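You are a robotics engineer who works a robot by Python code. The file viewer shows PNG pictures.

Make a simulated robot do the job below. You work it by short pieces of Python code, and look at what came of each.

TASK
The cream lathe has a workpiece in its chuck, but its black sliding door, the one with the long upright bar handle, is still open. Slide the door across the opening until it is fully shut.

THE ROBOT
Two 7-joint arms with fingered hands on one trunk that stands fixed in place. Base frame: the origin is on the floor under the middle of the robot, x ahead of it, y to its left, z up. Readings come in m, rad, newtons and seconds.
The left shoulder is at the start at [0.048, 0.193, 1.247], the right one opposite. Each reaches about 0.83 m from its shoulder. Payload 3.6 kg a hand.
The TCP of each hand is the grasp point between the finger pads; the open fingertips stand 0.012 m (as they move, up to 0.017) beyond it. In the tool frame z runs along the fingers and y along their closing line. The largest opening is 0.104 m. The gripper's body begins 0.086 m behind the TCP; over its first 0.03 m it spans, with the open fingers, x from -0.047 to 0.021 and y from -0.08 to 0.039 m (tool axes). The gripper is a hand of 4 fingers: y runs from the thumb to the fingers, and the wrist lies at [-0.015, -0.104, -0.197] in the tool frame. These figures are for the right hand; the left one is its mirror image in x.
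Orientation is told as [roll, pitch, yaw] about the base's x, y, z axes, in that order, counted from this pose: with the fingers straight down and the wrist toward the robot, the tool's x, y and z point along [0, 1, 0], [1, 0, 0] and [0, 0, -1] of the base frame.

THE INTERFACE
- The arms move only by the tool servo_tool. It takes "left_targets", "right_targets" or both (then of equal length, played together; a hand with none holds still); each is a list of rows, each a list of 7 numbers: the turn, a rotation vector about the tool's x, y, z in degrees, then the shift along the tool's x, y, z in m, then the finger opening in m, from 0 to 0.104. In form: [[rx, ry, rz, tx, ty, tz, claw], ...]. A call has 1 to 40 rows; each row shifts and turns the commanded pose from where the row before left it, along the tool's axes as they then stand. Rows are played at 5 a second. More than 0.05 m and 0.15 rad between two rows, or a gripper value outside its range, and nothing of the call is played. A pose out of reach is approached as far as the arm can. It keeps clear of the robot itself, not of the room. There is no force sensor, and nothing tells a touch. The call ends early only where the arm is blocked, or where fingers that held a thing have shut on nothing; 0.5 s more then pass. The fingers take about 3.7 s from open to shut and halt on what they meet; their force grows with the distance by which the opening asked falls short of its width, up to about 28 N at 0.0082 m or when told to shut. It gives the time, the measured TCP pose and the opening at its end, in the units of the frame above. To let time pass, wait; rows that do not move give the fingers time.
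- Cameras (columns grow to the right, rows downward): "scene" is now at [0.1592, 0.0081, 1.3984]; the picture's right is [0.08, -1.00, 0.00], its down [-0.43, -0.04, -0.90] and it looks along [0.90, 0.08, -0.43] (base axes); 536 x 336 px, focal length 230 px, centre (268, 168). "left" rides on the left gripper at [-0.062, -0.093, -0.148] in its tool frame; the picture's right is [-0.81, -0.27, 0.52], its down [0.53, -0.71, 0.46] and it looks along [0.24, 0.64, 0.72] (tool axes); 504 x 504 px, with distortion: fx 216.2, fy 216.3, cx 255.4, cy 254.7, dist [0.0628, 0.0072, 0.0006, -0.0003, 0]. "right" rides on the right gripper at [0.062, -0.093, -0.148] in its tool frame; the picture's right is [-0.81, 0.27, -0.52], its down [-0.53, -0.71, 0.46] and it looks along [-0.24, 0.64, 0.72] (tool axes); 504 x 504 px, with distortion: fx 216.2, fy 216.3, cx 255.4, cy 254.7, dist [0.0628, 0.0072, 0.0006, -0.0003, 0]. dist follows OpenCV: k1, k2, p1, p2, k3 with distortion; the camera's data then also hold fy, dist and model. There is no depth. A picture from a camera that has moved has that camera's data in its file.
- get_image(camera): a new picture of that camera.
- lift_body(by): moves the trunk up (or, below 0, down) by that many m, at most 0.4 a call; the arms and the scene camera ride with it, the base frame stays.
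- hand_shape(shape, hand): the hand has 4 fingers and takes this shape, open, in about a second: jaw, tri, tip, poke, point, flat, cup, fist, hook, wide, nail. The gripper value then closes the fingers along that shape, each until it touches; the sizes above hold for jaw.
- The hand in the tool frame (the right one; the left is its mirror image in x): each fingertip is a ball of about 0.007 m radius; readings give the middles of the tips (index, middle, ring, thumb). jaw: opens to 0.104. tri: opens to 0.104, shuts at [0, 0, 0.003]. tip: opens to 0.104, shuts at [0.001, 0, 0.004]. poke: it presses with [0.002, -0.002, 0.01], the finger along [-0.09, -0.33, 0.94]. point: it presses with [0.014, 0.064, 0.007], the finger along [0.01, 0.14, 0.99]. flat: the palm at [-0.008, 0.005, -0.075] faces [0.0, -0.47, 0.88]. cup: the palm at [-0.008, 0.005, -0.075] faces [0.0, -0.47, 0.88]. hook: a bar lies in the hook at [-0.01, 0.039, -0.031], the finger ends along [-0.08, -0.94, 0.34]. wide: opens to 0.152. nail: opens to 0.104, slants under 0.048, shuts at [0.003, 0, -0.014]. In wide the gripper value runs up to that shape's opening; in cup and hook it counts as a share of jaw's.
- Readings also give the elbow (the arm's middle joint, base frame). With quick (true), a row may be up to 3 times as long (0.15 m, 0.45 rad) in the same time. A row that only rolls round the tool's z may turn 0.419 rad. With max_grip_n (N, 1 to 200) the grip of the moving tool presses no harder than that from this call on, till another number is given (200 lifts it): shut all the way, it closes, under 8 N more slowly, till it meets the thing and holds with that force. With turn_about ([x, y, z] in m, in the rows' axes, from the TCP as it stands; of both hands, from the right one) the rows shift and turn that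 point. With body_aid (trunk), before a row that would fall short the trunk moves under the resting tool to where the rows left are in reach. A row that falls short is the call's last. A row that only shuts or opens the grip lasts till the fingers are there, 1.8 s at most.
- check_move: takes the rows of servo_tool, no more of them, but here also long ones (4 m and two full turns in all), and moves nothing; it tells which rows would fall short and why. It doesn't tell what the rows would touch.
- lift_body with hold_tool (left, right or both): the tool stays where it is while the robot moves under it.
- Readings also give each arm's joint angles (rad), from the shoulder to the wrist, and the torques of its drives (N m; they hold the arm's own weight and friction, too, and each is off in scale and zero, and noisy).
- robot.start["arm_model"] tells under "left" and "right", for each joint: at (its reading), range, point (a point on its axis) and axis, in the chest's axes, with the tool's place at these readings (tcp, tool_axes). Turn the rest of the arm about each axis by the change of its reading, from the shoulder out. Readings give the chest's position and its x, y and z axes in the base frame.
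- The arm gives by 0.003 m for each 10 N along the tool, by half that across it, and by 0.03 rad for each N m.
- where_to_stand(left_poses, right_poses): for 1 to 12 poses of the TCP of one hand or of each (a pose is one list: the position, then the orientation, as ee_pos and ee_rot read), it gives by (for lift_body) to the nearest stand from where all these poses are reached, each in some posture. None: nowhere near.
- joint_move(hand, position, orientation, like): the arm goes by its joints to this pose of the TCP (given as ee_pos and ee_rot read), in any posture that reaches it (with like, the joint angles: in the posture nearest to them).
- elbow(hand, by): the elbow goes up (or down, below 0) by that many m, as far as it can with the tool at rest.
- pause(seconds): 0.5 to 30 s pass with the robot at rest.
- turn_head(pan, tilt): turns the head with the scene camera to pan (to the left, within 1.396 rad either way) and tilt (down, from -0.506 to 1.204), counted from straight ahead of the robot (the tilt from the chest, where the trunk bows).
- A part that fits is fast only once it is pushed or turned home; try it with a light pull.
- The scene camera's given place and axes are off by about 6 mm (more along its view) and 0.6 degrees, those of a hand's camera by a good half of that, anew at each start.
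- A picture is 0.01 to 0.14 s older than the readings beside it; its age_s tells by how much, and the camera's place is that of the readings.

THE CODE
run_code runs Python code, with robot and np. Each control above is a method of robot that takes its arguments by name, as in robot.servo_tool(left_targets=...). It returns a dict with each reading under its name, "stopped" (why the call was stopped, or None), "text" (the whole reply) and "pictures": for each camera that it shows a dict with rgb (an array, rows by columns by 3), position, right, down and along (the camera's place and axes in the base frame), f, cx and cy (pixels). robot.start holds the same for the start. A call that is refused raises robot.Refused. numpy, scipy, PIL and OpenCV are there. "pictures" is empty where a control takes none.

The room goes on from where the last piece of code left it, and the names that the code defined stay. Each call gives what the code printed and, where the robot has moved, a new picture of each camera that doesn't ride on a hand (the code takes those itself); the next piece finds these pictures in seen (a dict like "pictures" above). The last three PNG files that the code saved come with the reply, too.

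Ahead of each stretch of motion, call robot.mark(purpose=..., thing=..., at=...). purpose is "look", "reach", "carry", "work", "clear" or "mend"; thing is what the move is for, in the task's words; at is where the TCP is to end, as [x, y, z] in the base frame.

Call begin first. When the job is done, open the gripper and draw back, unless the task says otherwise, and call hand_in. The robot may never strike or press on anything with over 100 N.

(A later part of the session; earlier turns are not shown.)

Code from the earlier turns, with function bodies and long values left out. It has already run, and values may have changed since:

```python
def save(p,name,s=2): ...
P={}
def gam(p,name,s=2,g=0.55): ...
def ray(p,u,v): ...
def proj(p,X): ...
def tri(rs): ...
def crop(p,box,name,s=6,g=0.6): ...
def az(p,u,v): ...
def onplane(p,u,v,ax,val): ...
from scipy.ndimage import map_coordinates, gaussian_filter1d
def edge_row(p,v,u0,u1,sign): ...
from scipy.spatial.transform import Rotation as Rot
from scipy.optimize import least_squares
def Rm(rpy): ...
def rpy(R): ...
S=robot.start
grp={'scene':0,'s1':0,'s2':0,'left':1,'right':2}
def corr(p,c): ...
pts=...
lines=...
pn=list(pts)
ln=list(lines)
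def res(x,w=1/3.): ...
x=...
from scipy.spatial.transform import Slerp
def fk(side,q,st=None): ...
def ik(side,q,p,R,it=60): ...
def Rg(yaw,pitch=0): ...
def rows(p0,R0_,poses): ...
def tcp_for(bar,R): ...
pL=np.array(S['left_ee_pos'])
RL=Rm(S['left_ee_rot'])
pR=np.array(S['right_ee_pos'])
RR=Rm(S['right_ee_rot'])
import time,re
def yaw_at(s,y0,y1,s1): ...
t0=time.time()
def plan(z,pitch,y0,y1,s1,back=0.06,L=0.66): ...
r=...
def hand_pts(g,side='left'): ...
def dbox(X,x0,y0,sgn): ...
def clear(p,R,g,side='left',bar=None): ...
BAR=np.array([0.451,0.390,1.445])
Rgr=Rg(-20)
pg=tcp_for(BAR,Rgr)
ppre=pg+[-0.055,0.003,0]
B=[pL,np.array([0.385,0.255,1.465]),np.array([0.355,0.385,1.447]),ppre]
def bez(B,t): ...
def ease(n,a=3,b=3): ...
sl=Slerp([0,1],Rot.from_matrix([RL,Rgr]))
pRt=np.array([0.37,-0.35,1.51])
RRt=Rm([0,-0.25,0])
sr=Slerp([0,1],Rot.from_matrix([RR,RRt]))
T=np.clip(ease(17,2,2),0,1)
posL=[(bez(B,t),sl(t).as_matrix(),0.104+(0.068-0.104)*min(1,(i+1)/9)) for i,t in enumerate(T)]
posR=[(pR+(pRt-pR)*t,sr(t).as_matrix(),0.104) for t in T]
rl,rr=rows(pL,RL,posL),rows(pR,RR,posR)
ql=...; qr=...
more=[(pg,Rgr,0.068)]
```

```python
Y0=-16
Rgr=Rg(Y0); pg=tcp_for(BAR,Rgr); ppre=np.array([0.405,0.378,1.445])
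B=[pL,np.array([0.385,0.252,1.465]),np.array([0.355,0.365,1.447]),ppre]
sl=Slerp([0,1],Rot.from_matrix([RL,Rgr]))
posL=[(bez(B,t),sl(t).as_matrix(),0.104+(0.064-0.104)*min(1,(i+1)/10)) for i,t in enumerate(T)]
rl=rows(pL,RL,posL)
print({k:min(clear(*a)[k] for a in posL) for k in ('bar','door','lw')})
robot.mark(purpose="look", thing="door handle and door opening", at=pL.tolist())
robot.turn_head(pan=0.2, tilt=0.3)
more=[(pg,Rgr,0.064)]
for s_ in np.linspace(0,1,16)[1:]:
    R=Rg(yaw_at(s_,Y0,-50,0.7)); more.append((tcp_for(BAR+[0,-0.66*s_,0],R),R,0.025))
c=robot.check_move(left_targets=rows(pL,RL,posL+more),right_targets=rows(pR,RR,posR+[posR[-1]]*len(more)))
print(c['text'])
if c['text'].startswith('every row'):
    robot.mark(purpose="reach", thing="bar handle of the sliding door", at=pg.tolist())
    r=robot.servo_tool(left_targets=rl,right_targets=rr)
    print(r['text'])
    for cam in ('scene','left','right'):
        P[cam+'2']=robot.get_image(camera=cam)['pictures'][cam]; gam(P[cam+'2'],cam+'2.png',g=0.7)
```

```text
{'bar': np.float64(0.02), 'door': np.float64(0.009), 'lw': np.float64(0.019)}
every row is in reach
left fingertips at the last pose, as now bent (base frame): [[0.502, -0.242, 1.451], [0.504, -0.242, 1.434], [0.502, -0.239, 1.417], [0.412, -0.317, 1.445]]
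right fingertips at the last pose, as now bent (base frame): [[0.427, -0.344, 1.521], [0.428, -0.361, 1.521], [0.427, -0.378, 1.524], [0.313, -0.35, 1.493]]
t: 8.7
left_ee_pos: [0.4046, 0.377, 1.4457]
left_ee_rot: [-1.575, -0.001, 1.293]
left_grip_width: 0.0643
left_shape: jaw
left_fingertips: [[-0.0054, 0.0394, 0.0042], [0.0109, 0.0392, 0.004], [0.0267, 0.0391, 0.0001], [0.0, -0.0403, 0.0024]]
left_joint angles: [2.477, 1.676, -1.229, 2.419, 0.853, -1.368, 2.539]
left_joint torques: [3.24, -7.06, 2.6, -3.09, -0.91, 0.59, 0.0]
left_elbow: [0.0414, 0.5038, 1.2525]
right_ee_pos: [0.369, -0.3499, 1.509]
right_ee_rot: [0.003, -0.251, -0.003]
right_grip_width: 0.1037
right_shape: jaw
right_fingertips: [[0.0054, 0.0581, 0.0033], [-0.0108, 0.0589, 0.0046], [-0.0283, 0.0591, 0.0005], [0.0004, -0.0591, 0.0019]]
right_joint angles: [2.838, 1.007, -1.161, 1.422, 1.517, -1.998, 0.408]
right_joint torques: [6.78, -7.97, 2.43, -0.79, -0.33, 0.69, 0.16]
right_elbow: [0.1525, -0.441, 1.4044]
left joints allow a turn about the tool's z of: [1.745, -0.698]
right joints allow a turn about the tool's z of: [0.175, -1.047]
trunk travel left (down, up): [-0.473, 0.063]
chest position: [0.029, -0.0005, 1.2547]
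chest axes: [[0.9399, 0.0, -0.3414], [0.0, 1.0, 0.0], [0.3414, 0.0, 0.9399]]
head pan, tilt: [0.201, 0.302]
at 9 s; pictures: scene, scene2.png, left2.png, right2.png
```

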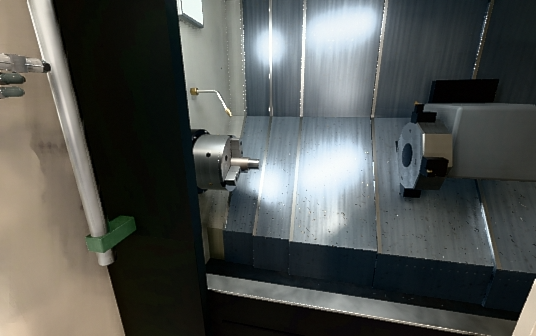

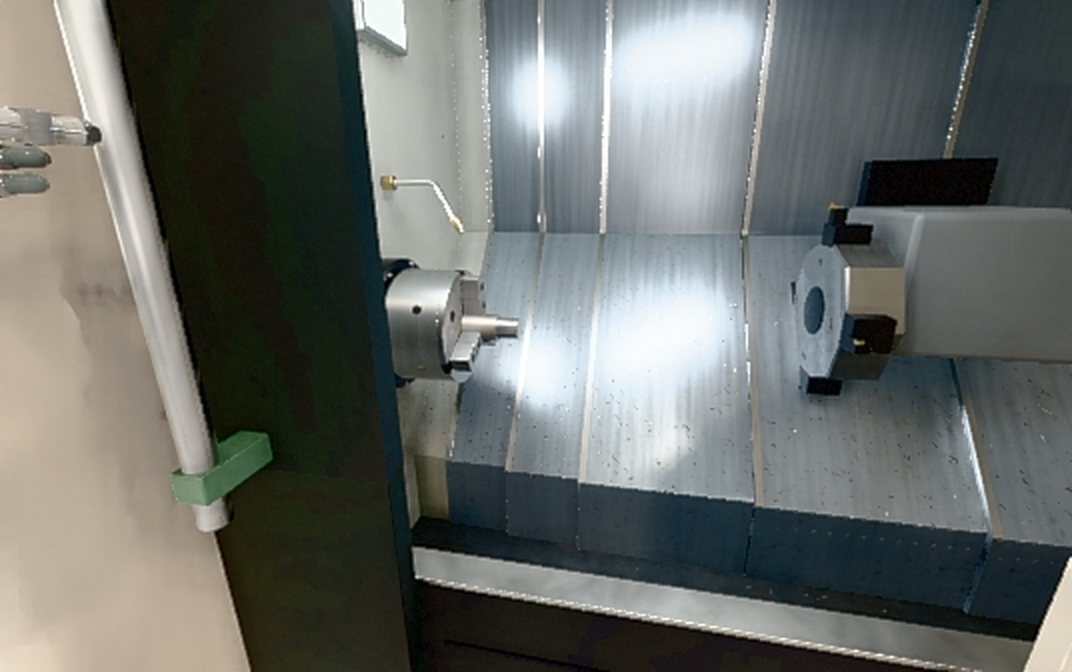

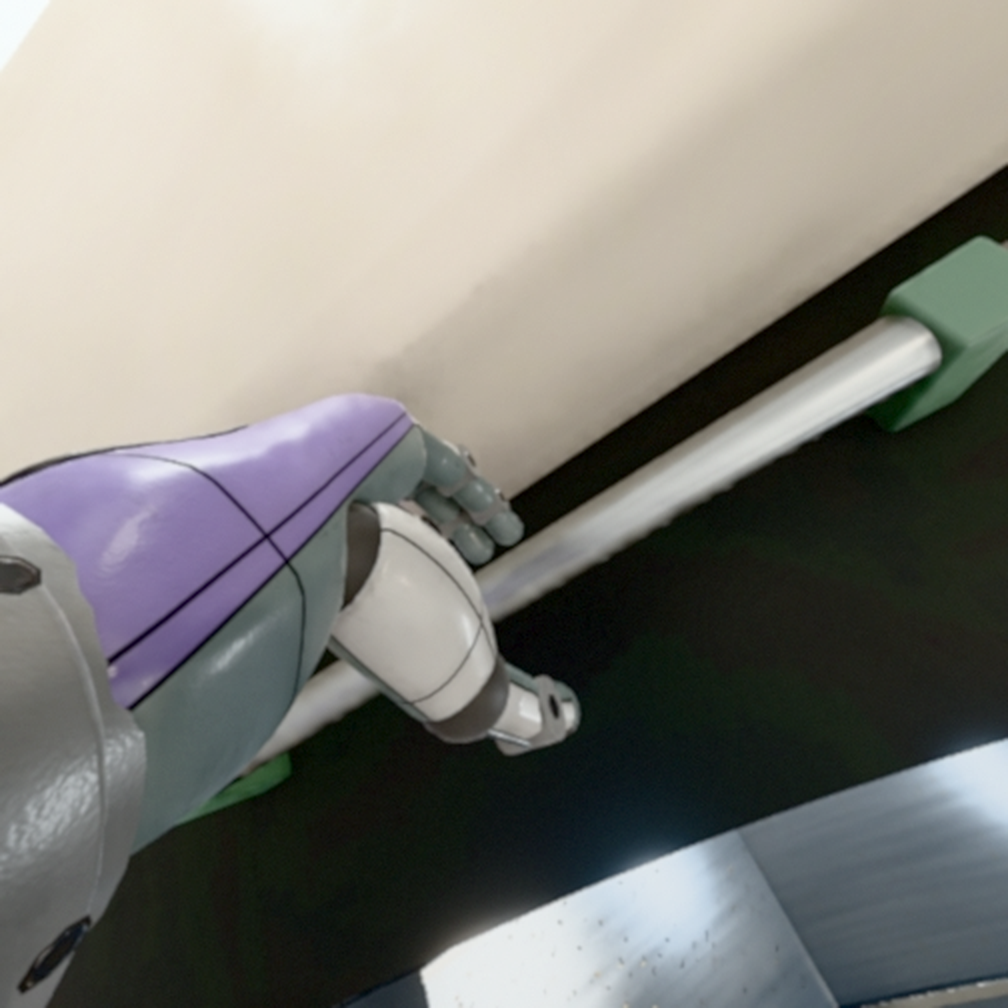

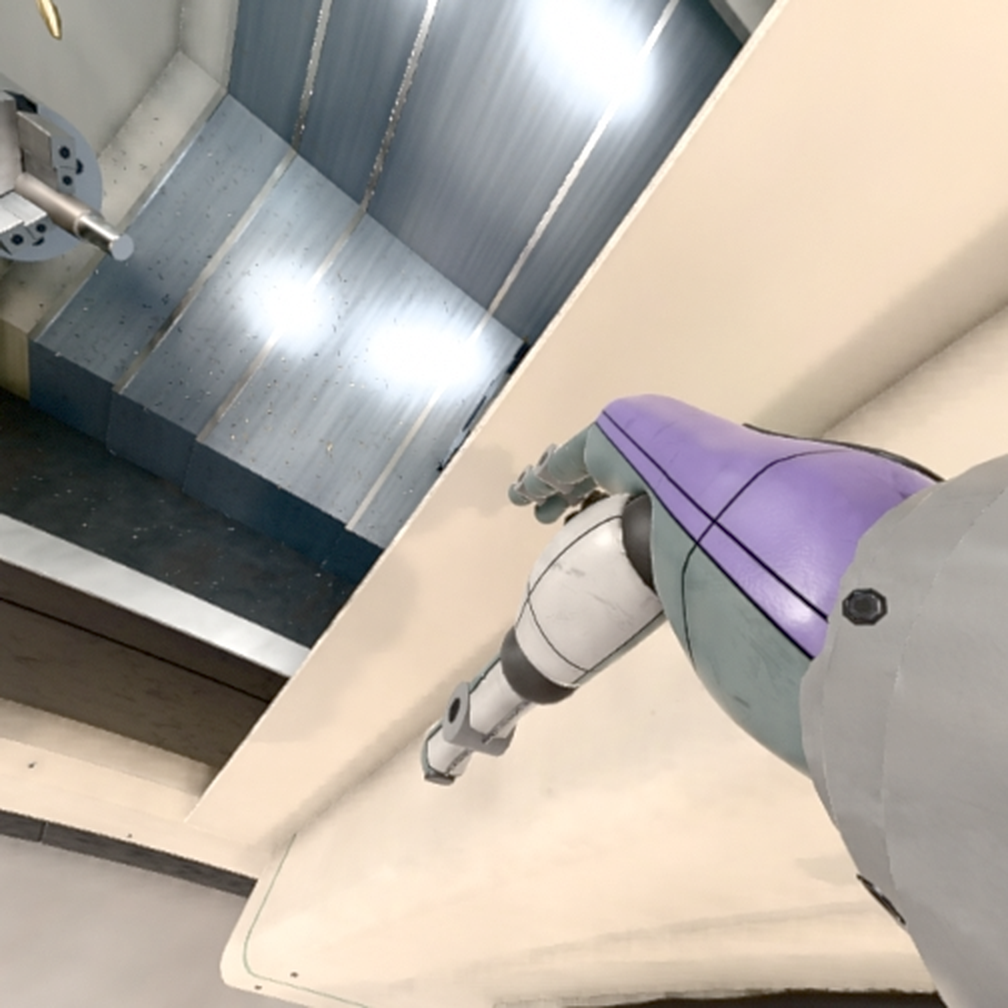

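```python
def edge_col(p,u,v0,v1,sign):
    g=p['rgb'].astype(float).mean(2)[v0:v1,u]
    d=sign*np.gradient(gaussian_filter1d(g,0.7)); i=int(np.argmax(d[1:-1]))+1
    return v0+i+0.5*(d[i-1]-d[i+1])/(d[i-1]-2*d[i]+d[i+1])
L2=P['left2']
grp.update(scene2=0,left2=1,right2=2)
for u,a,b in [(290,253,288),(350,213,250),(420,171,213)]:
    va,vb=edge_col(L2,u,a-6,a+6,1),edge_col(L2,u,b-6,b+6,-1)
    d=ray(L2,u,va)[1];e=ray(L2,u,vb)[1]
    m=d/np.linalg.norm(d[:2])+e/np.linalg.norm(e[:2]); uv=proj(L2,L2['position']+m)[0]
    print(az(L2,u,va),az(L2,u,vb)); lines['bar'].append(('left2',*uv))
for u,a in [(280,234),(380,167),(480,98)]:
    v=edge_col(L2,u,a-7,a+7,-1); print('wall',az(L2,u,v)); lines['wall'].append(('left2',u,v))
for u,a in [(240,466),(360,418),(480,377)]:
    v=edge_col(L2,u,a-7,a+7,1); print('dback',az(L2,u,v)); lines['dback'].append(('left2',u,v))
lines['jfront']+=[('right2',394,0),('right2',93,411)]
lines['jback']+=[('right2',edge_row(P['right2'],v,u-8,u+8,1),v) for u,v in [(358,45),(290,138),(178,293)]]
print(L2['position'],P['right2']['position'])
pts['wp'].append(('right2',61,123.5)); pts['noz'].append(('right2',29.5,19)); pts['sc1'].append(('right2',15.5,382)); pts['e2'].append(('right2',98,219)); pts['e3'].append(('right2',175,264))
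s=least_squares(res,x,loss='soft_l1'); x=s.x
sd=np.sqrt(np.diag(np.linalg.inv(s.jac.T@s.jac)))
print(s.cost,np.round(x[:18],4).reshape(3,6))
for i,k in enumerate(pn): print(k,np.round(x[18+3*i:21+3*i],3),np.round(sd[18+3*i:21+3*i],3))
o=18+3*len(pn)
for i,k in enumerate(ln): print(k,np.round(x[o+2*i:o+2*i+2],4),np.round(sd[o+2*i:o+2*i+2],3))
CAL=x[:18].reshape(3,6)
# direction of the sill / base line
for cam,g,a,b in [('right',2,(59,251),(236,342)),('left',1,(330,319.5),(503,238)),('right',2,(0,310),(216,395)),('scene2',0,(207,289),(512,333))]:
    c=corr(P[cam],CAL[g]); A=onplane(c,*a,2,0.9);Bq=onplane(c,*b,2,0.9); print(cam,A,Bq,np.degrees(np.arctan2(Bq[0]-A[0],A[1]-Bq[1])))
```

```text
(np.float64(21.11405111039612), np.float64(-5.853336172725032)) (np.float64(14.036552097270963), np.float64(-10.237210112361398))
(np.float64(21.11903049360648), np.float64(10.894848482626605)) (np.float64(14.247443532606665), np.float64(6.741868312322264))
(np.float64(21.182667025998317), np.float64(25.240808845602945)) (np.float64(14.07708364377057), np.float64(21.706959198947885))
wall (np.float64(27.213234650138208), np.float64(-5.028146290876595))
wall (np.float64(27.311926946256754), np.float64(20.827365724480018))
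wall (np.float64(27.386209342146838), np.float64(35.40880803576976))
dback (np.float64(-15.657679829598964), np.float64(-35.114974276824164))
dback (np.float64(-15.580205188881209), np.float64(-10.691304479126615))
dback (np.float64(-15.49548763254101), np.float64(10.362939148751316))
[0.2356 0.3283 1.5065] [ 0.2426 -0.2889  1.6306]
42.18754897671752 [[ 0.0009 -0.0069  0.0081  0.0032  0.0035  0.0049]
 [ 0.0039  0.0034  0.0001 -0.0001 -0.0033  0.0063]
 [-0.0007  0.0048  0.0035  0.0001  0.0005 -0.0047]]
wp [0.943 0.217 1.174] [0.005 0.002 0.003]
noz [1.015 0.342 1.341] [0.005 0.003 0.002]
k1 [1.456 0.273 1.304] [0.017 0.004 0.004]
k2 [1.439 0.102 1.306] [0.016 0.003 0.004]
k3 [ 1.44  -0.258  1.301] [0.015 0.005 0.004]
e2 [1.013 0.102 0.817] [0.007 0.003 0.007]
e3 [ 1.016 -0.255  0.803] [0.008 0.004 0.007]
db [0.526 0.252 0.6  ] [0.006 0.005 0.025]
sc1 [ 0.51  -0.068  0.537] [0.003 0.002 0.01 ]
sc2 [0.507 0.371 0.562] [0.006 0.009 0.03 ]
gr [0.518 0.475 0.676] [0.004 0.005 0.01 ]
b1 [0.461 0.4   1.161] [0.01  0.013 0.008]
b2 [0.539 0.397 1.164] [0.014 0.013 0.009]
bar [0.4648 0.4052] [0.003 0.003]
wall [0.5191 0.478 ] [0.004 0.004]
dfront [0.516 0.245] [0.003 0.002]
dback [0.5526 0.2475] [0.003 0.001]
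jback [ 0.5181 -0.3131] [0.002 0.002]
jfront [ 0.4946 -0.3148] [0.002 0.002]
rcorner [ 0.4896 -0.471 ] [0.004 0.007]
right [0.59382262 0.29130543 0.9       ] [ 0.5837933  -0.31920354  0.9       ] -0.9411595903861635
left [0.59114283 0.26232341 0.9       ] [ 0.58897729 -0.20099585  0.9       ] -0.2677965438701253
right [0.41808563 0.26731884 0.9       ] [ 0.41681015 -0.31131001  0.9       ] -0.12629735041048784
scene2 [0.62619931 0.29161959 0.9       ] [ 0.64464225 -0.43197176  0.9       ] 1.460042148450143
at 9 s; pictures: none, as the robot has not moved
```

```python
lines['dfront']+=[l for l in lines['dback'] if l[0]=='left2']; lines['dback']=[l for l in lines['dback'] if l[0]!='left2']
def centre_from_left_edge(cam,u,v,rad=0.0142):
    O,d=ray(P[cam],u,v); D=np.hypot(0.459-O[0],0.4-O[1])
    d=Rot.from_euler('z',-np.arcsin(rad/D)).apply(d); return (cam,*proj(P[cam],O+d)[0])
lines['bar']=[l for l in lines['bar'] if l[0] in('s1','left2')]+[centre_from_left_edge('left',150,376.5),centre_from_left_edge('left',200,379),centre_from_left_edge('scene',7,130),centre_from_left_edge('scene',43,200)]
s=least_squares(res,x,loss='soft_l1'); x=s.x
sd=np.sqrt(np.diag(np.linalg.inv(s.jac.T@s.jac)))
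print(s.cost,np.round(x[:18],4).reshape(3,6))
for i,k in enumerate(ln): print(k,np.round(x[o+2*i:o+2*i+2],4),np.round(sd[o+2*i:o+2*i+2],3))
CAL=x[:18].reshape(3,6)
for cam,g,a,b in [('right',2,(59,251),(236,342)),('left',1,(330,319.5),(503,238)),('right',2,(0,310),(216,395)),('right2',2,(0,404),(128,439))]:
    c=corr(P[cam],CAL[g]); A=onplane(c,*a,2,0.9);Bq=onplane(c,*b,2,0.9); print(cam,np.degrees(np.arctan2(Bq[0]-A[0],A[1]-Bq[1])))
```

```text
34.543959096368496 [[ 0.0017 -0.0092  0.0077  0.0032  0.0042  0.005 ]
 [ 0.0057  0.0012 -0.001  -0.0007  0.0001  0.0038]
 [ 0.0008  0.0016  0.001   0.0034 -0.0009 -0.0027]]
bar [0.4622 0.4021] [0.003 0.003]
wall [0.514  0.4737] [0.004 0.004]
dfront [0.5248 0.2518] [0.003 0.001]
dback [0.5636 0.2546] [0.004 0.002]
jback [ 0.5221 -0.3145] [0.002 0.002]
jfront [ 0.4985 -0.3163] [0.002 0.002]
rcorner [ 0.4956 -0.4762] [0.004 0.007]
right -0.7325130914356859
left -0.22034570964236166
right 0.09594676841834593
right2 0.08227068624921627
at 9 s; pictures: none, as the robot has not moved
```

```python
BAR=np.array([0.460,0.400,1.445])
cp,cR=posL[-1][0],posL[-1][1]
pg=np.array([0.4665,0.3935,1.445])
B=[cp,np.array([0.42,0.390,1.445]),np.array([0.43,0.3935,1.445]),pg]
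ps=[(bez(B,t),Rgr,0.064) for t in (0.2,0.45,0.68,0.85,0.95,1.0)]
for a in ps: print(np.round(a[0],3),{k:float(v) for k,v in clear(*a).items()})
robot.mark(purpose="reach", thing="bar handle of the sliding door", at=pg.tolist())
r=robot.servo_tool(left_targets=rows(cp,cR,ps)); cp,cR=ps[-1][:2]
def show(r): print({k:r[k] for k in r if k.startswith('left') or k in('t','stopped')})
show(r)
for cam in ('scene','left'):
    P[cam+'3']=robot.get_image(camera=cam)['pictures'][cam]
gam(P['left3'],'left3.png',g=0.7); crop(P['scene3'],(0,0,200,140),'a.png',s=5)
L3=P['left3']; print(L3['position'])
for z in (1.5,1.55,1.58):
    uv=proj(corr(L3,CAL[1]),[0.46,0.4,z])[0]; u=int(uv[0]); v=int(uv[1])
    print(uv,edge_col(L3,u,v-32,v-12,1),edge_col(L3,u,v+12,v+34,-1))
```

```text
[0.414 0.384 1.445] {'bar': 0.018, 'door': 0.086, 'lw': 0.013, 'jamb': 0.656, 'rw': 0.772}
[0.425 0.389 1.445] {'bar': 0.013, 'door': 0.074, 'lw': 0.008, 'jamb': 0.659, 'rw': 0.776}
[0.439 0.392 1.445] {'bar': 0.009, 'door': 0.061, 'lw': 0.005, 'jamb': 0.661, 'rw': 0.777}
[0.452 0.393 1.445] {'bar': 0.01, 'door': 0.048, 'lw': 0.004, 'jamb': 0.658, 'rw': 0.776}
[0.461 0.393 1.445] {'bar': 0.014, 'door': 0.038, 'lw': 0.004, 'jamb': 0.655, 'rw': 0.775}
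[0.466 0.394 1.445] {'bar': 0.017, 'door': 0.033, 'lw': 0.004, 'jamb': 0.653, 'rw': 0.774}
{'stopped': None, 't': 10.3, 'left_ee_pos': [0.4672, 0.3929, 1.4449], 'left_ee_rot': [-1.574, -0.001, 1.293], 'left_grip_width': 0.0643, 'left_shape': 'jaw', 'left_fingertips': [[-0.0054, 0.0394, 0.0042], [0.0109, 0.0392, 0.004], [0.0267, 0.0391, 0.0001], [0.0, -0.0403, 0.0024]], 'left_joint angles': [2.374, 1.576, -1.288, 2.253, 0.717, -1.25, 2.56], 'left_joint torques': [5.02, -6.69, 3.3, -2.17, -0.94, 0.43, 0.02], 'left_elbow': [0.0703, 0.5052, 1.2677], "left joints allow a turn about the tool's z of": [1.396, -0.873]}
[0.2972 0.3441 1.5071]
[308.5321824  254.03985827] 229.74592763863652 273.4398031950015
[372.43675921 215.37629981] 188.8665322819759 236.4565300003239
[418.37172761 187.87859042] 159.2333125611414 210.8531977975626
at 10 s; pictures: scene, left3.png, a.png
```

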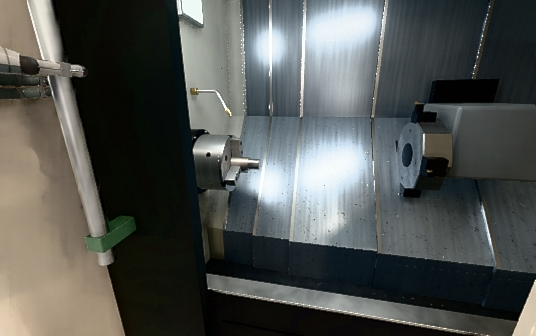

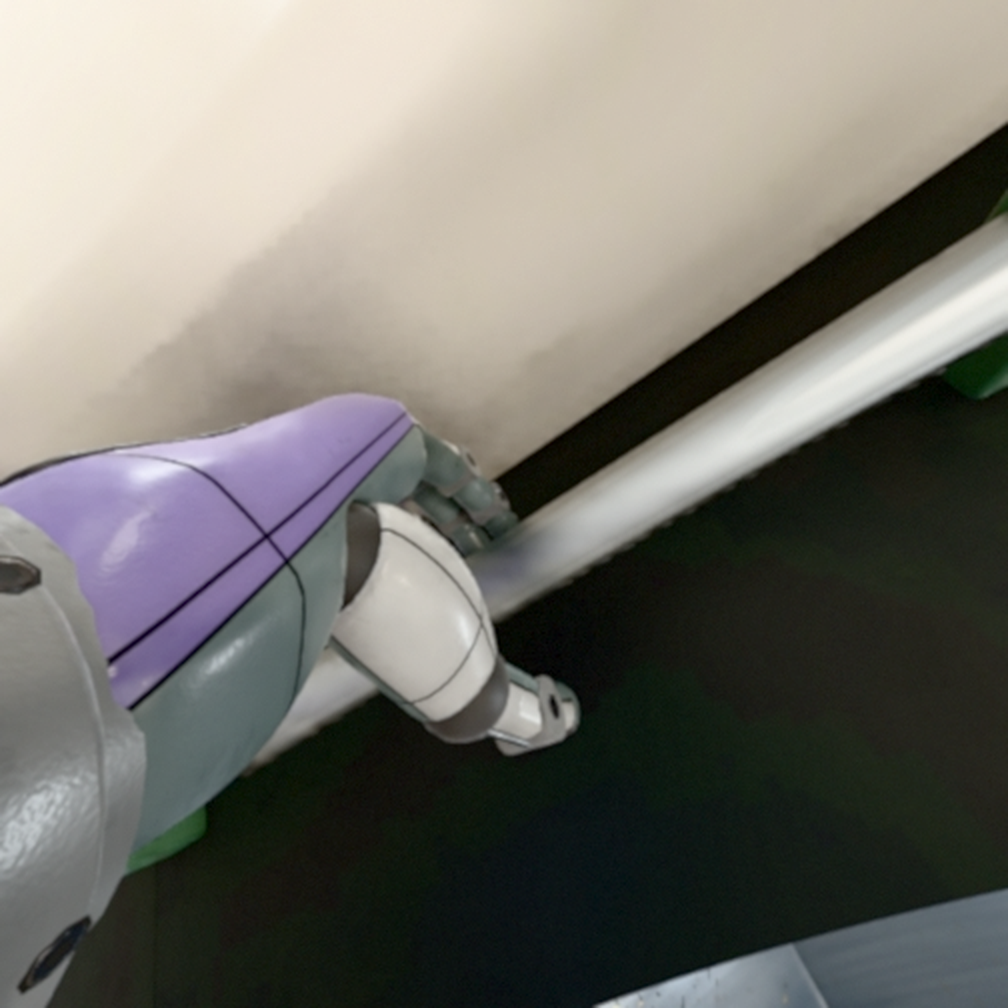

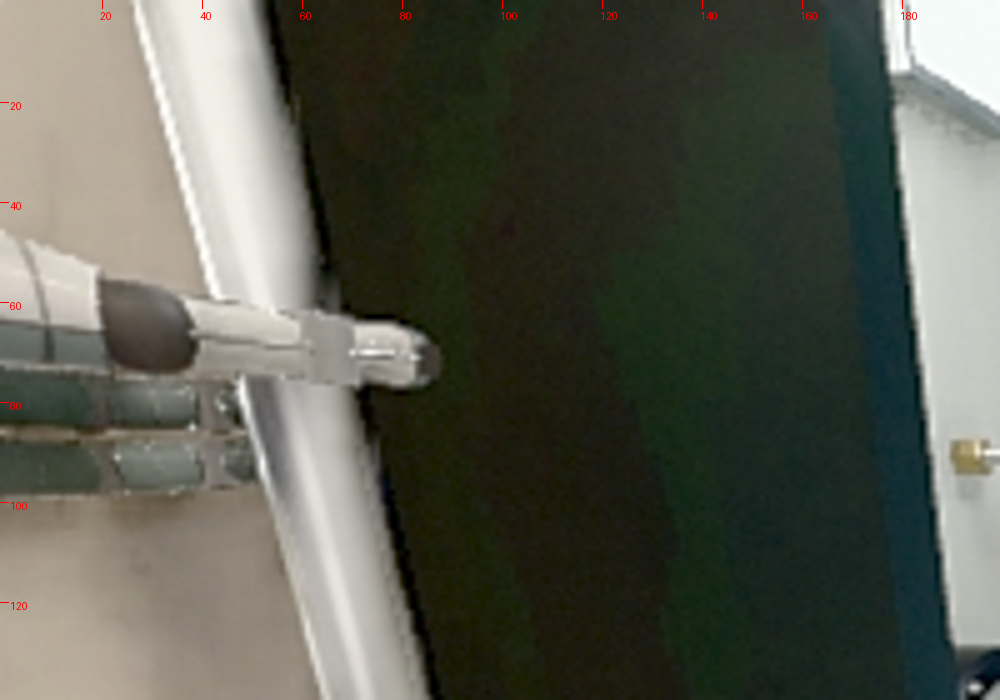

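```python
r=robot.servo_tool(left_targets=[[0,0,0,0,0,0,0.0]])
show(r)
for cam in ('scene','left'):
    P[cam+'4']=robot.get_image(camera=cam)['pictures'][cam]
gam(P['left4'],'left3.png',g=0.7); crop(P['scene4'],(0,0,200,140),'a.png',s=5)
```

```text
{'stopped': None, 't': 14.0, 'left_ee_pos': [0.4678, 0.3922, 1.4455], 'left_ee_rot': [-1.574, -0.005, 1.295], 'left_grip_width': 0.0259, 'left_shape': 'jaw', 'left_fingertips': [[-0.0068, 0.0349, 0.0043], [0.011, 0.0354, 0.0044], [0.0283, 0.0348, 0.0002], [0.0002, -0.0053, 0.0023]], 'left_joint angles': [2.374, 1.573, -1.29, 2.253, 0.714, -1.251, 2.562], 'left_joint torques': [5.24, -5.11, 3.57, -3.0, -0.95, 0.31, 0.06], 'left_elbow': [0.0675, 0.5062, 1.2622], "left joints allow a turn about the tool's z of": [1.396, -0.873]}
at 14 s; pictures: scene, left3.png, a.png
```

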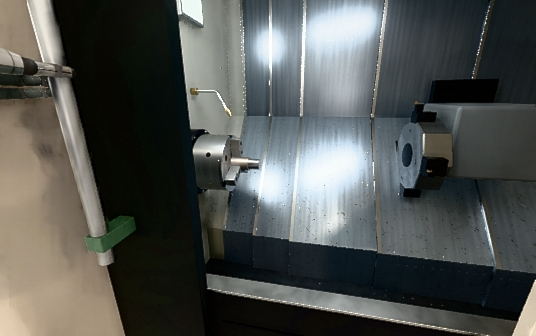

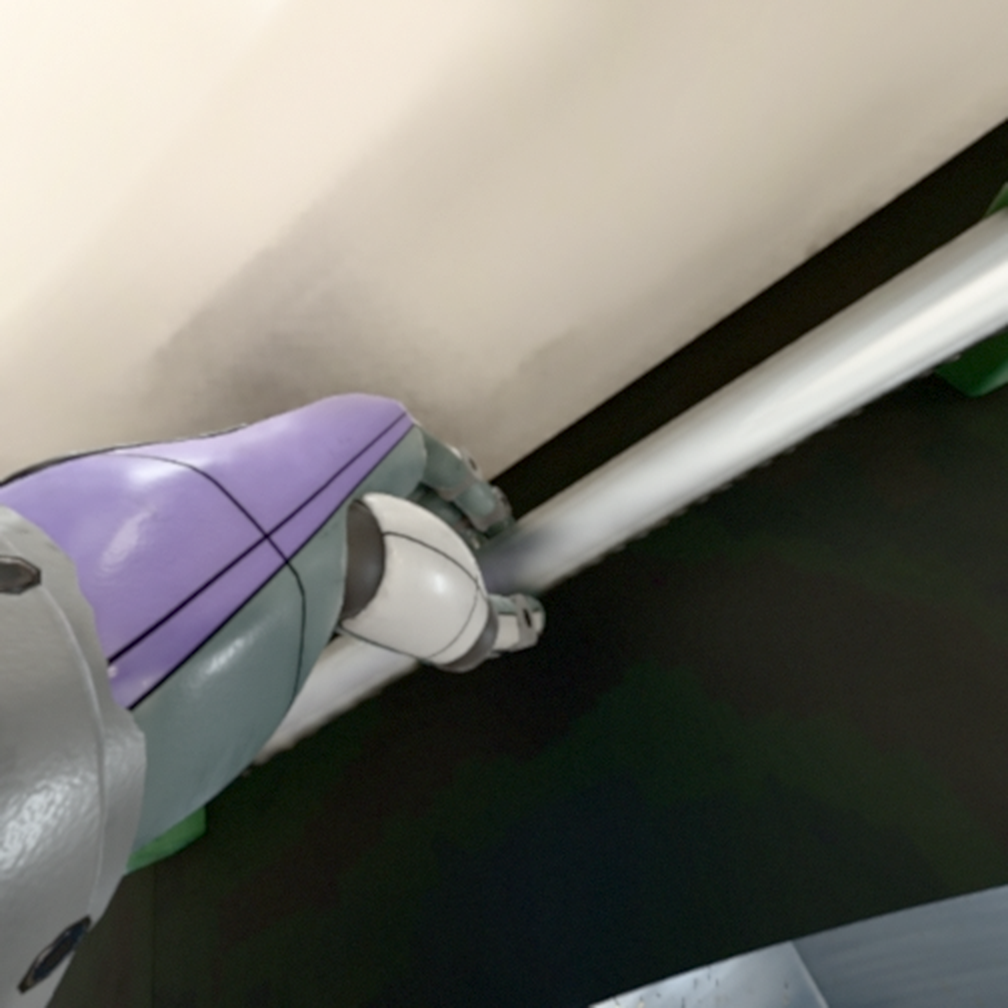

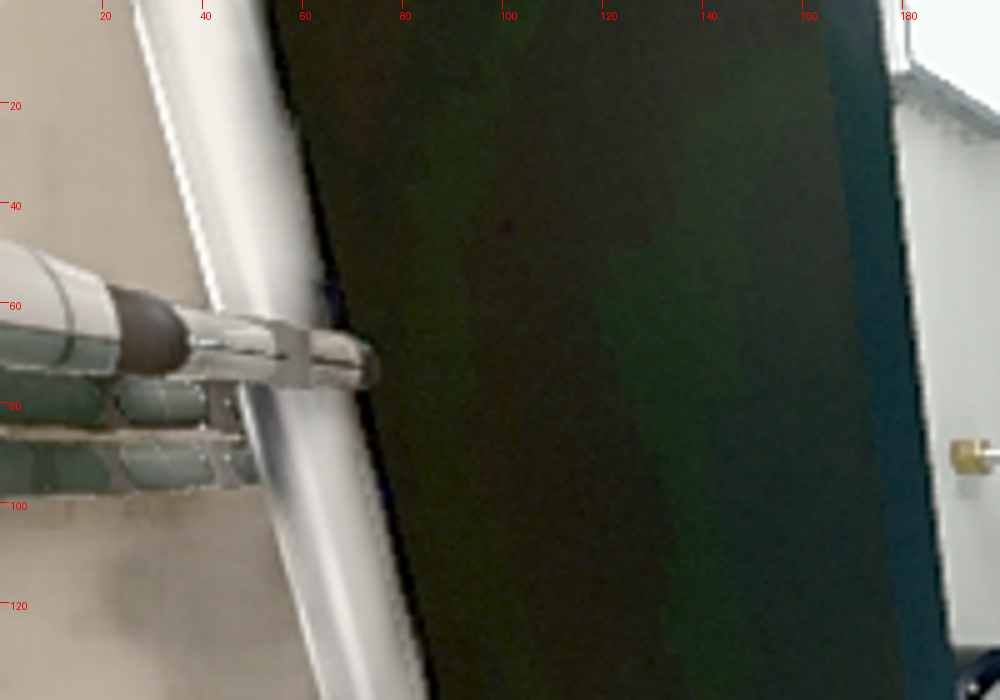

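```python
IN0=np.array([0,0.015,-0.002]); BAR0=cp+cR@IN0; print(BAR0)
def slide_pose(d,dx=0.0):
    t=min(1,d/0.44); R=Rg(Y0+(-50-Y0)*t)
    inh=IN0+np.array([0,0,-0.005])*min(1,d/0.15)
    return (BAR0+[dx,-d,0]-R@inh,R,0.0)
print(robot.check_move(left_targets=rows(cp,cR,[slide_pose(d) for d in np.linspace(0.02,0.64,32)]))['text'])
robot.mark(purpose="work", thing="black sliding door, slid shut by its bar handle", at=slide_pose(0.58)[0].tolist())
ps=[slide_pose(d) for d in (0.004,0.012,0.024,0.04,0.058,0.076,0.09,0.1)]
r=robot.servo_tool(left_targets=rows(cp,cR,ps)); show(r)
if r['stopped'] is None: cp,cR=ps[-1][:2]
print(cp,rpy(cR))
for cam in ('scene','left'):
    P[cam+'5']=robot.get_image(camera=cam)['pictures'][cam]
gam(P['left5'],'left3.png',g=0.7); gam(P['scene5'],'a.png')
```

```text
[0.46871204 0.4084702  1.445     ]
every row is in reach
left fingertips at the last pose, as now bent (base frame): [[0.49, -0.228, 1.451], [0.491, -0.228, 1.434], [0.488, -0.225, 1.417], [0.459, -0.252, 1.445]]
{'stopped': None, 't': 16.1, 'left_ee_pos': [0.4677, 0.2982, 1.4441], 'left_ee_rot': [-1.574, 0.0, 1.165], 'left_grip_width': 0.0297, 'left_shape': 'jaw', 'left_fingertips': [[-0.0071, 0.0403, 0.0045], [0.0112, 0.0383, 0.0042], [0.0279, 0.0418, -0.0001], [-0.001, 0.0041, -0.0007]], 'left_joint angles': [2.346, 1.401, -1.23, 2.367, 0.728, -1.389, 2.69], 'left_joint torques': [7.22, -9.27, 3.78, -0.08, -0.34, 2.34, -0.04], 'left_elbow': [0.1152, 0.4962, 1.2902], "left joints allow a turn about the tool's z of": [1.571, -0.698]}
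[0.4675588  0.29259209 1.445     ] [-1.57079633  0.          1.1566773 ]
at 16 s; pictures: scene, left3.png, a.png
```

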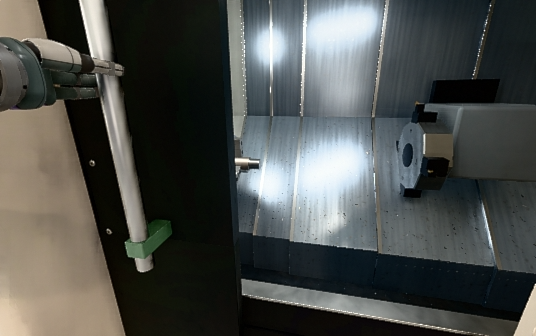

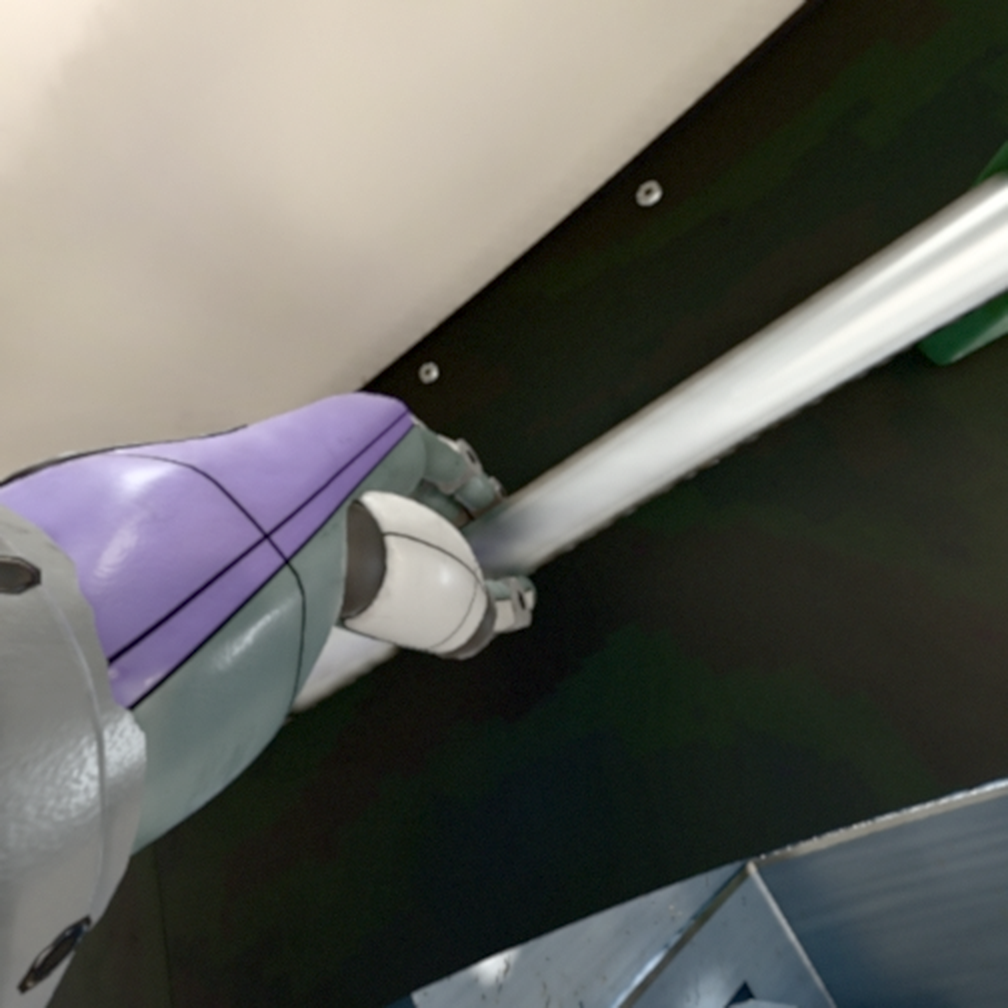

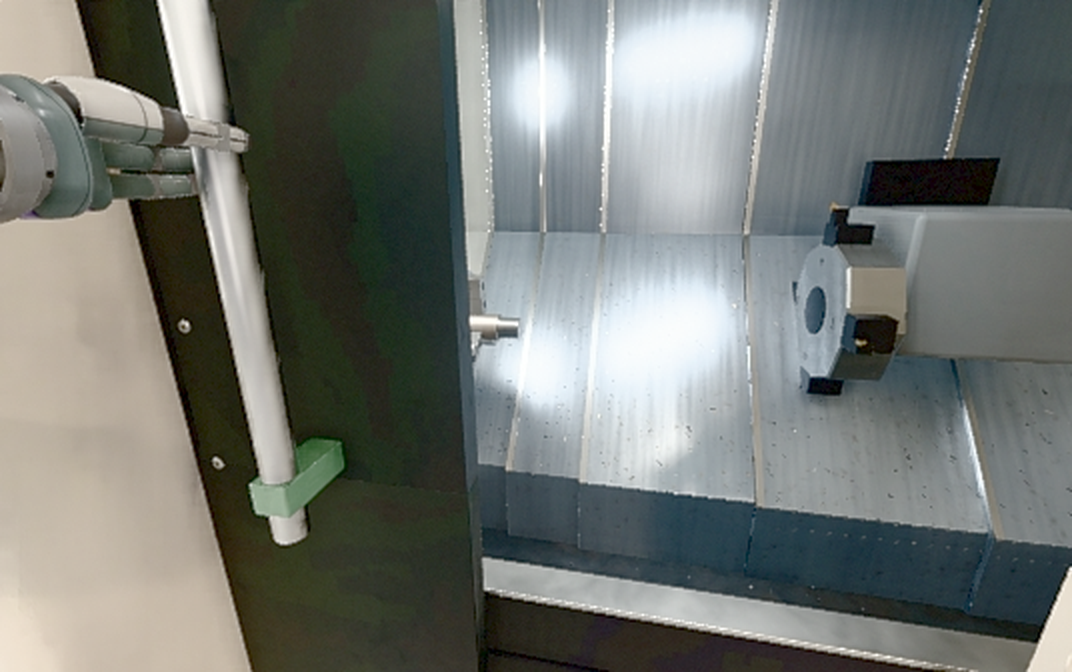

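```python
ds=0.1+0.44*np.clip(ease(23,3,4),0,1)
ps=[slide_pose(d) for d in ds]
rw=rows(cp,cR,ps)
c=robot.check_move(left_targets=rw); print(c['text'])
if c['text'].startswith('every'):
    r=robot.servo_tool(left_targets=rw); show(r)
    if r['stopped'] is None: cp,cR=ps[-1][:2]
    else: print(r['text'])
    print(cp,rpy(cR))
    for cam in ('scene','left','right'):
        P[cam+'6']=robot.get_image(camera=cam)['pictures'][cam]; gam(P[cam+'6'],cam+'.png',g=0.65)
```

```text
every row is in reach
left fingertips at the last pose, as now bent (base frame): [[0.496, -0.125, 1.452], [0.495, -0.126, 1.434], [0.495, -0.12, 1.417], [0.465, -0.145, 1.446]]
{'stopped': None, 't': 21.0, 'left_ee_pos': [0.4714, -0.1393, 1.4434], 'left_ee_rot': [-1.572, 0.007, 0.702], 'left_grip_width': 0.0209, 'left_shape': 'jaw', 'left_fingertips': [[-0.006, 0.0315, 0.0024], [0.0106, 0.0238, 0.0022], [0.028, 0.0287, -0.0005], [-0.0018, 0.0171, -0.0072]], 'left_joint angles': [2.21, 0.127, -1.18, 1.984, 0.4, -1.744, 2.887], 'left_joint torques': [15.16, -9.53, 4.47, 4.28, -0.54, 3.09, -0.27], 'left_elbow': [0.3435, 0.2047, 1.3445], "left joints allow a turn about the tool's z of": [3.491, -0.698]}
[ 0.46172088 -0.14653393  1.445     ] [-1.57079633  0.          0.6981317 ]
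at 21 s; pictures: scene, scene.png, left.png, right.png
```

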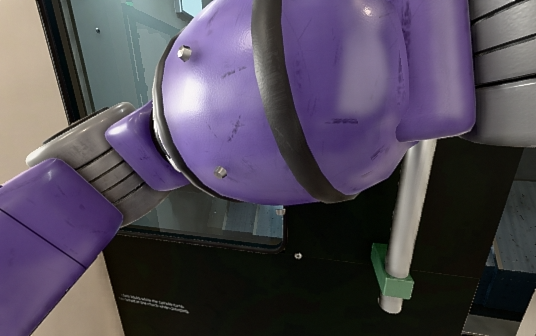

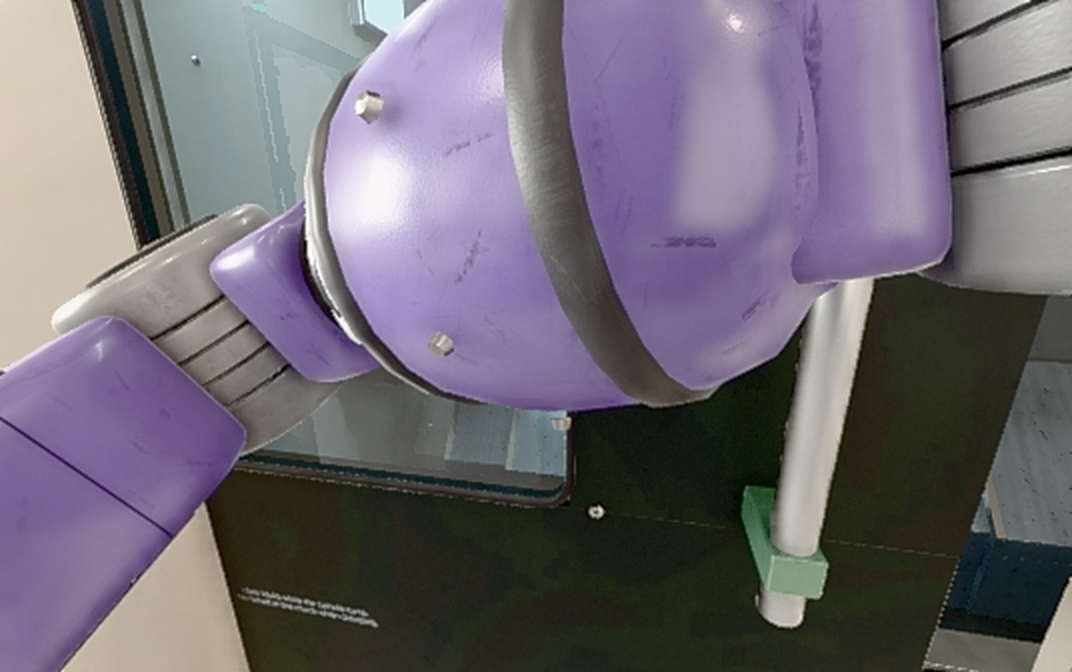

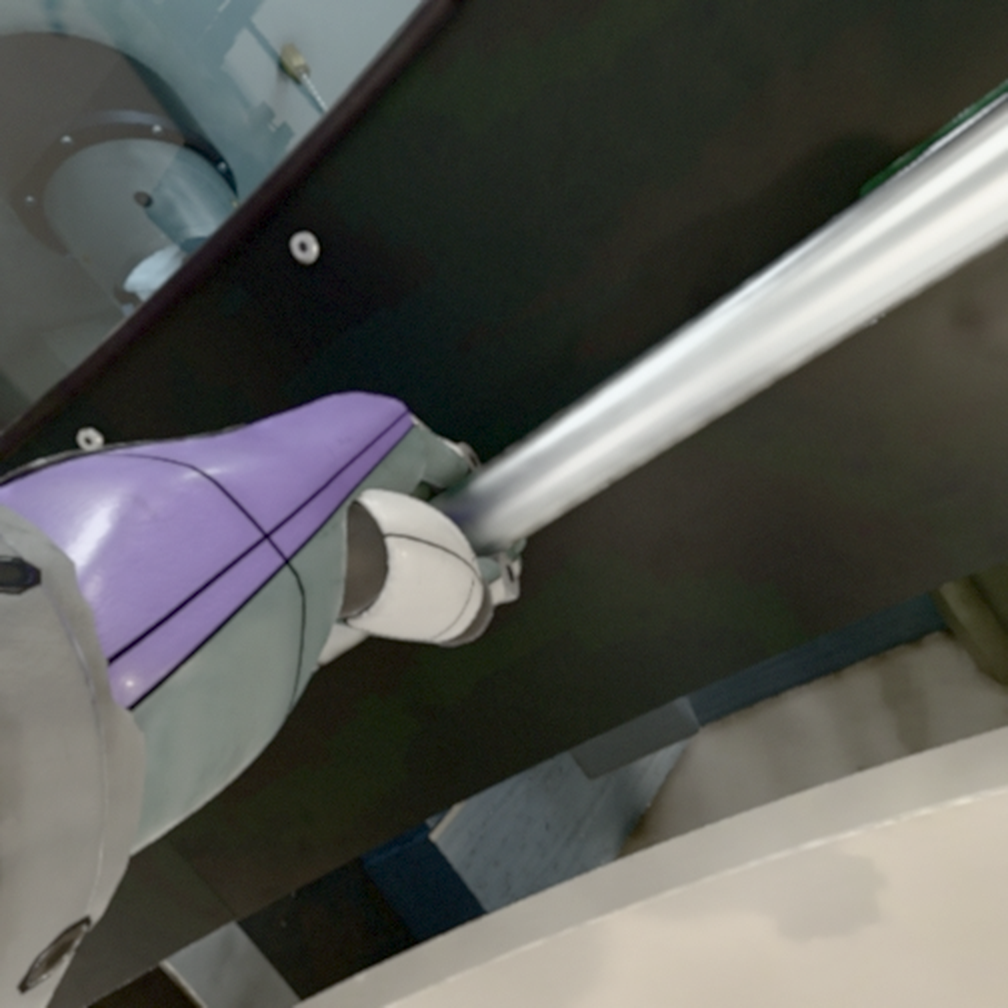

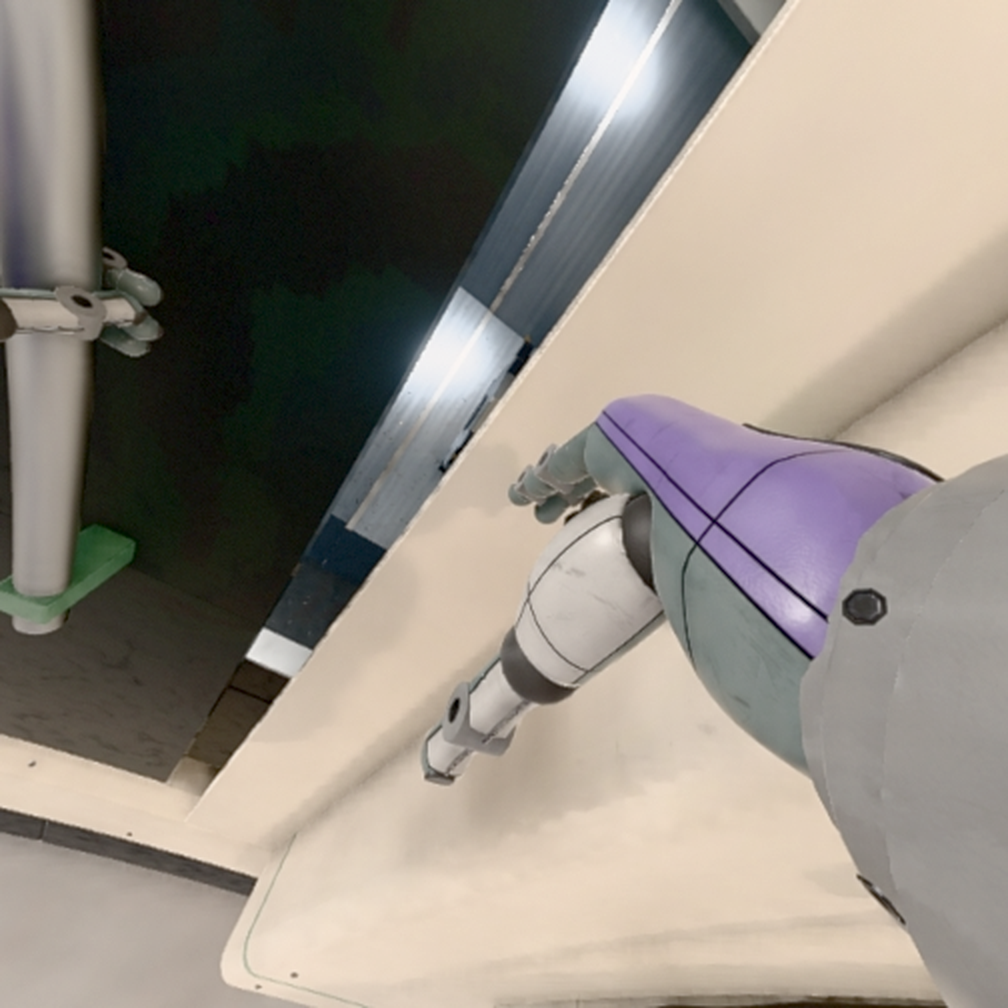

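```python
free=[([2.733,0.733,-1.316,1.293,1.595,-1.958,0.583],[10.65,-5.34,2.44,-1.93,-0.3,0.53,0.07]),
([2.477,1.676,-1.229,2.419,0.853,-1.368,2.539],[3.24,-7.06,2.6,-3.09,-0.91,0.59,0.0]),
([2.374,1.576,-1.288,2.253,0.717,-1.25,2.56],[5.02,-6.69,3.3,-2.17,-0.94,0.43,0.02])]
def G(q):
    p,R,pt,ax=fk('left',q); cols=[]
    for X,n in [(pt[3],3),(pt[5],5),(p+R@[0.015,-0.05,-0.12],7)]:
        c=np.zeros(7); c[:n]=np.cross(ax[:n],X-pt[:n])[:,2]*9.81; cols.append(c)
    return np.array(cols).T
m=np.linalg.lstsq(np.vstack([G(q) for q,t in free]),np.concatenate([t for q,t in free]),rcond=None)[0]
print(m,[np.round(G(q)@m-t,2) for q,t in free])
def force(q,t):
    p,R,pt,ax=fk('left',q); X=p+R@[0,0.025,-0.015]
    J=np.cross(ax,X-pt); e=np.array(t)-G(q)@m; W=np.array([1,1,1.5,1.5,3,3,3])
    F=np.linalg.lstsq(J*W[:,None],e*W,rcond=None)[0]; return np.round(F,1),np.round(e-J@F,2)
print(force([2.346,1.401,-1.23,2.367,0.728,-1.389,2.69],[7.22,-9.27,3.78,-0.08,-0.34,2.34,-0.04]))
print(force(r['left_joint angles'],r['left_joint torques']))
Rc=corr(P['right6'],CAL[2]); Sc=corr(P['scene6'],CAL[0]); Lc=corr(P['left6'],CAL[1])
print('door edge',onplane(Rc,83,391,0,0.526),onplane(Rc,304,0,0,0.563),onplane(Sc,490,250,0,0.526),onplane(Lc,285,376,0,0.526))
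print('bar bottom',tri([ray(Rc,19,311),ray(Sc,390.5,306)]))
print('bracket',tri([ray(Rc,67,271),ray(Sc,395,246)]))
crop(P['right6'],(0,230,180,440),'a.png',s=5,g=0.7)
crop(P['scene6'],(340,200,536,336),'b.png',s=5,g=0.7)
crop(P['scene6'],(100,270,220,336),'c.png',s=9,g=0.7)
```

```text
[3.56677682 1.07307961 0.55208817] [array([ 0.13, -0.2 ,  0.88,  0.77,  0.15, -0.28, -0.07]), array([-0.89, -0.  ,  0.93,  0.95,  0.5 , -0.3 ,  0.02]), array([-0.65,  0.73,  1.14,  0.59,  0.54, -0.15, -0.  ])]
(array([ 4.9, -8.1,  3.2]), array([ 0.82,  0.19, -0.65,  0.18, -0.14,  0.03,  0.06]))
(array([-11.8, -12.2,  -0.5]), array([-1.26, -1.33, -1.15,  0.38, -0.9 , -0.24, -0.07]))
door edge [ 0.526      -0.25036391  0.5843591 ] [ 0.563      -0.25306405  1.68863472] [ 0.526      -0.24773182  1.17887283] [ 0.526      -0.25566423  1.39699108]
bar bottom (array([ 0.46337044, -0.10118302,  1.10633365]), [0.0006, 0.0006])
bracket (array([ 0.52986675, -0.11681216,  1.16671463]), [0.0018, 0.0018])
at 21 s; pictures: a.png, b.png, c.png
```

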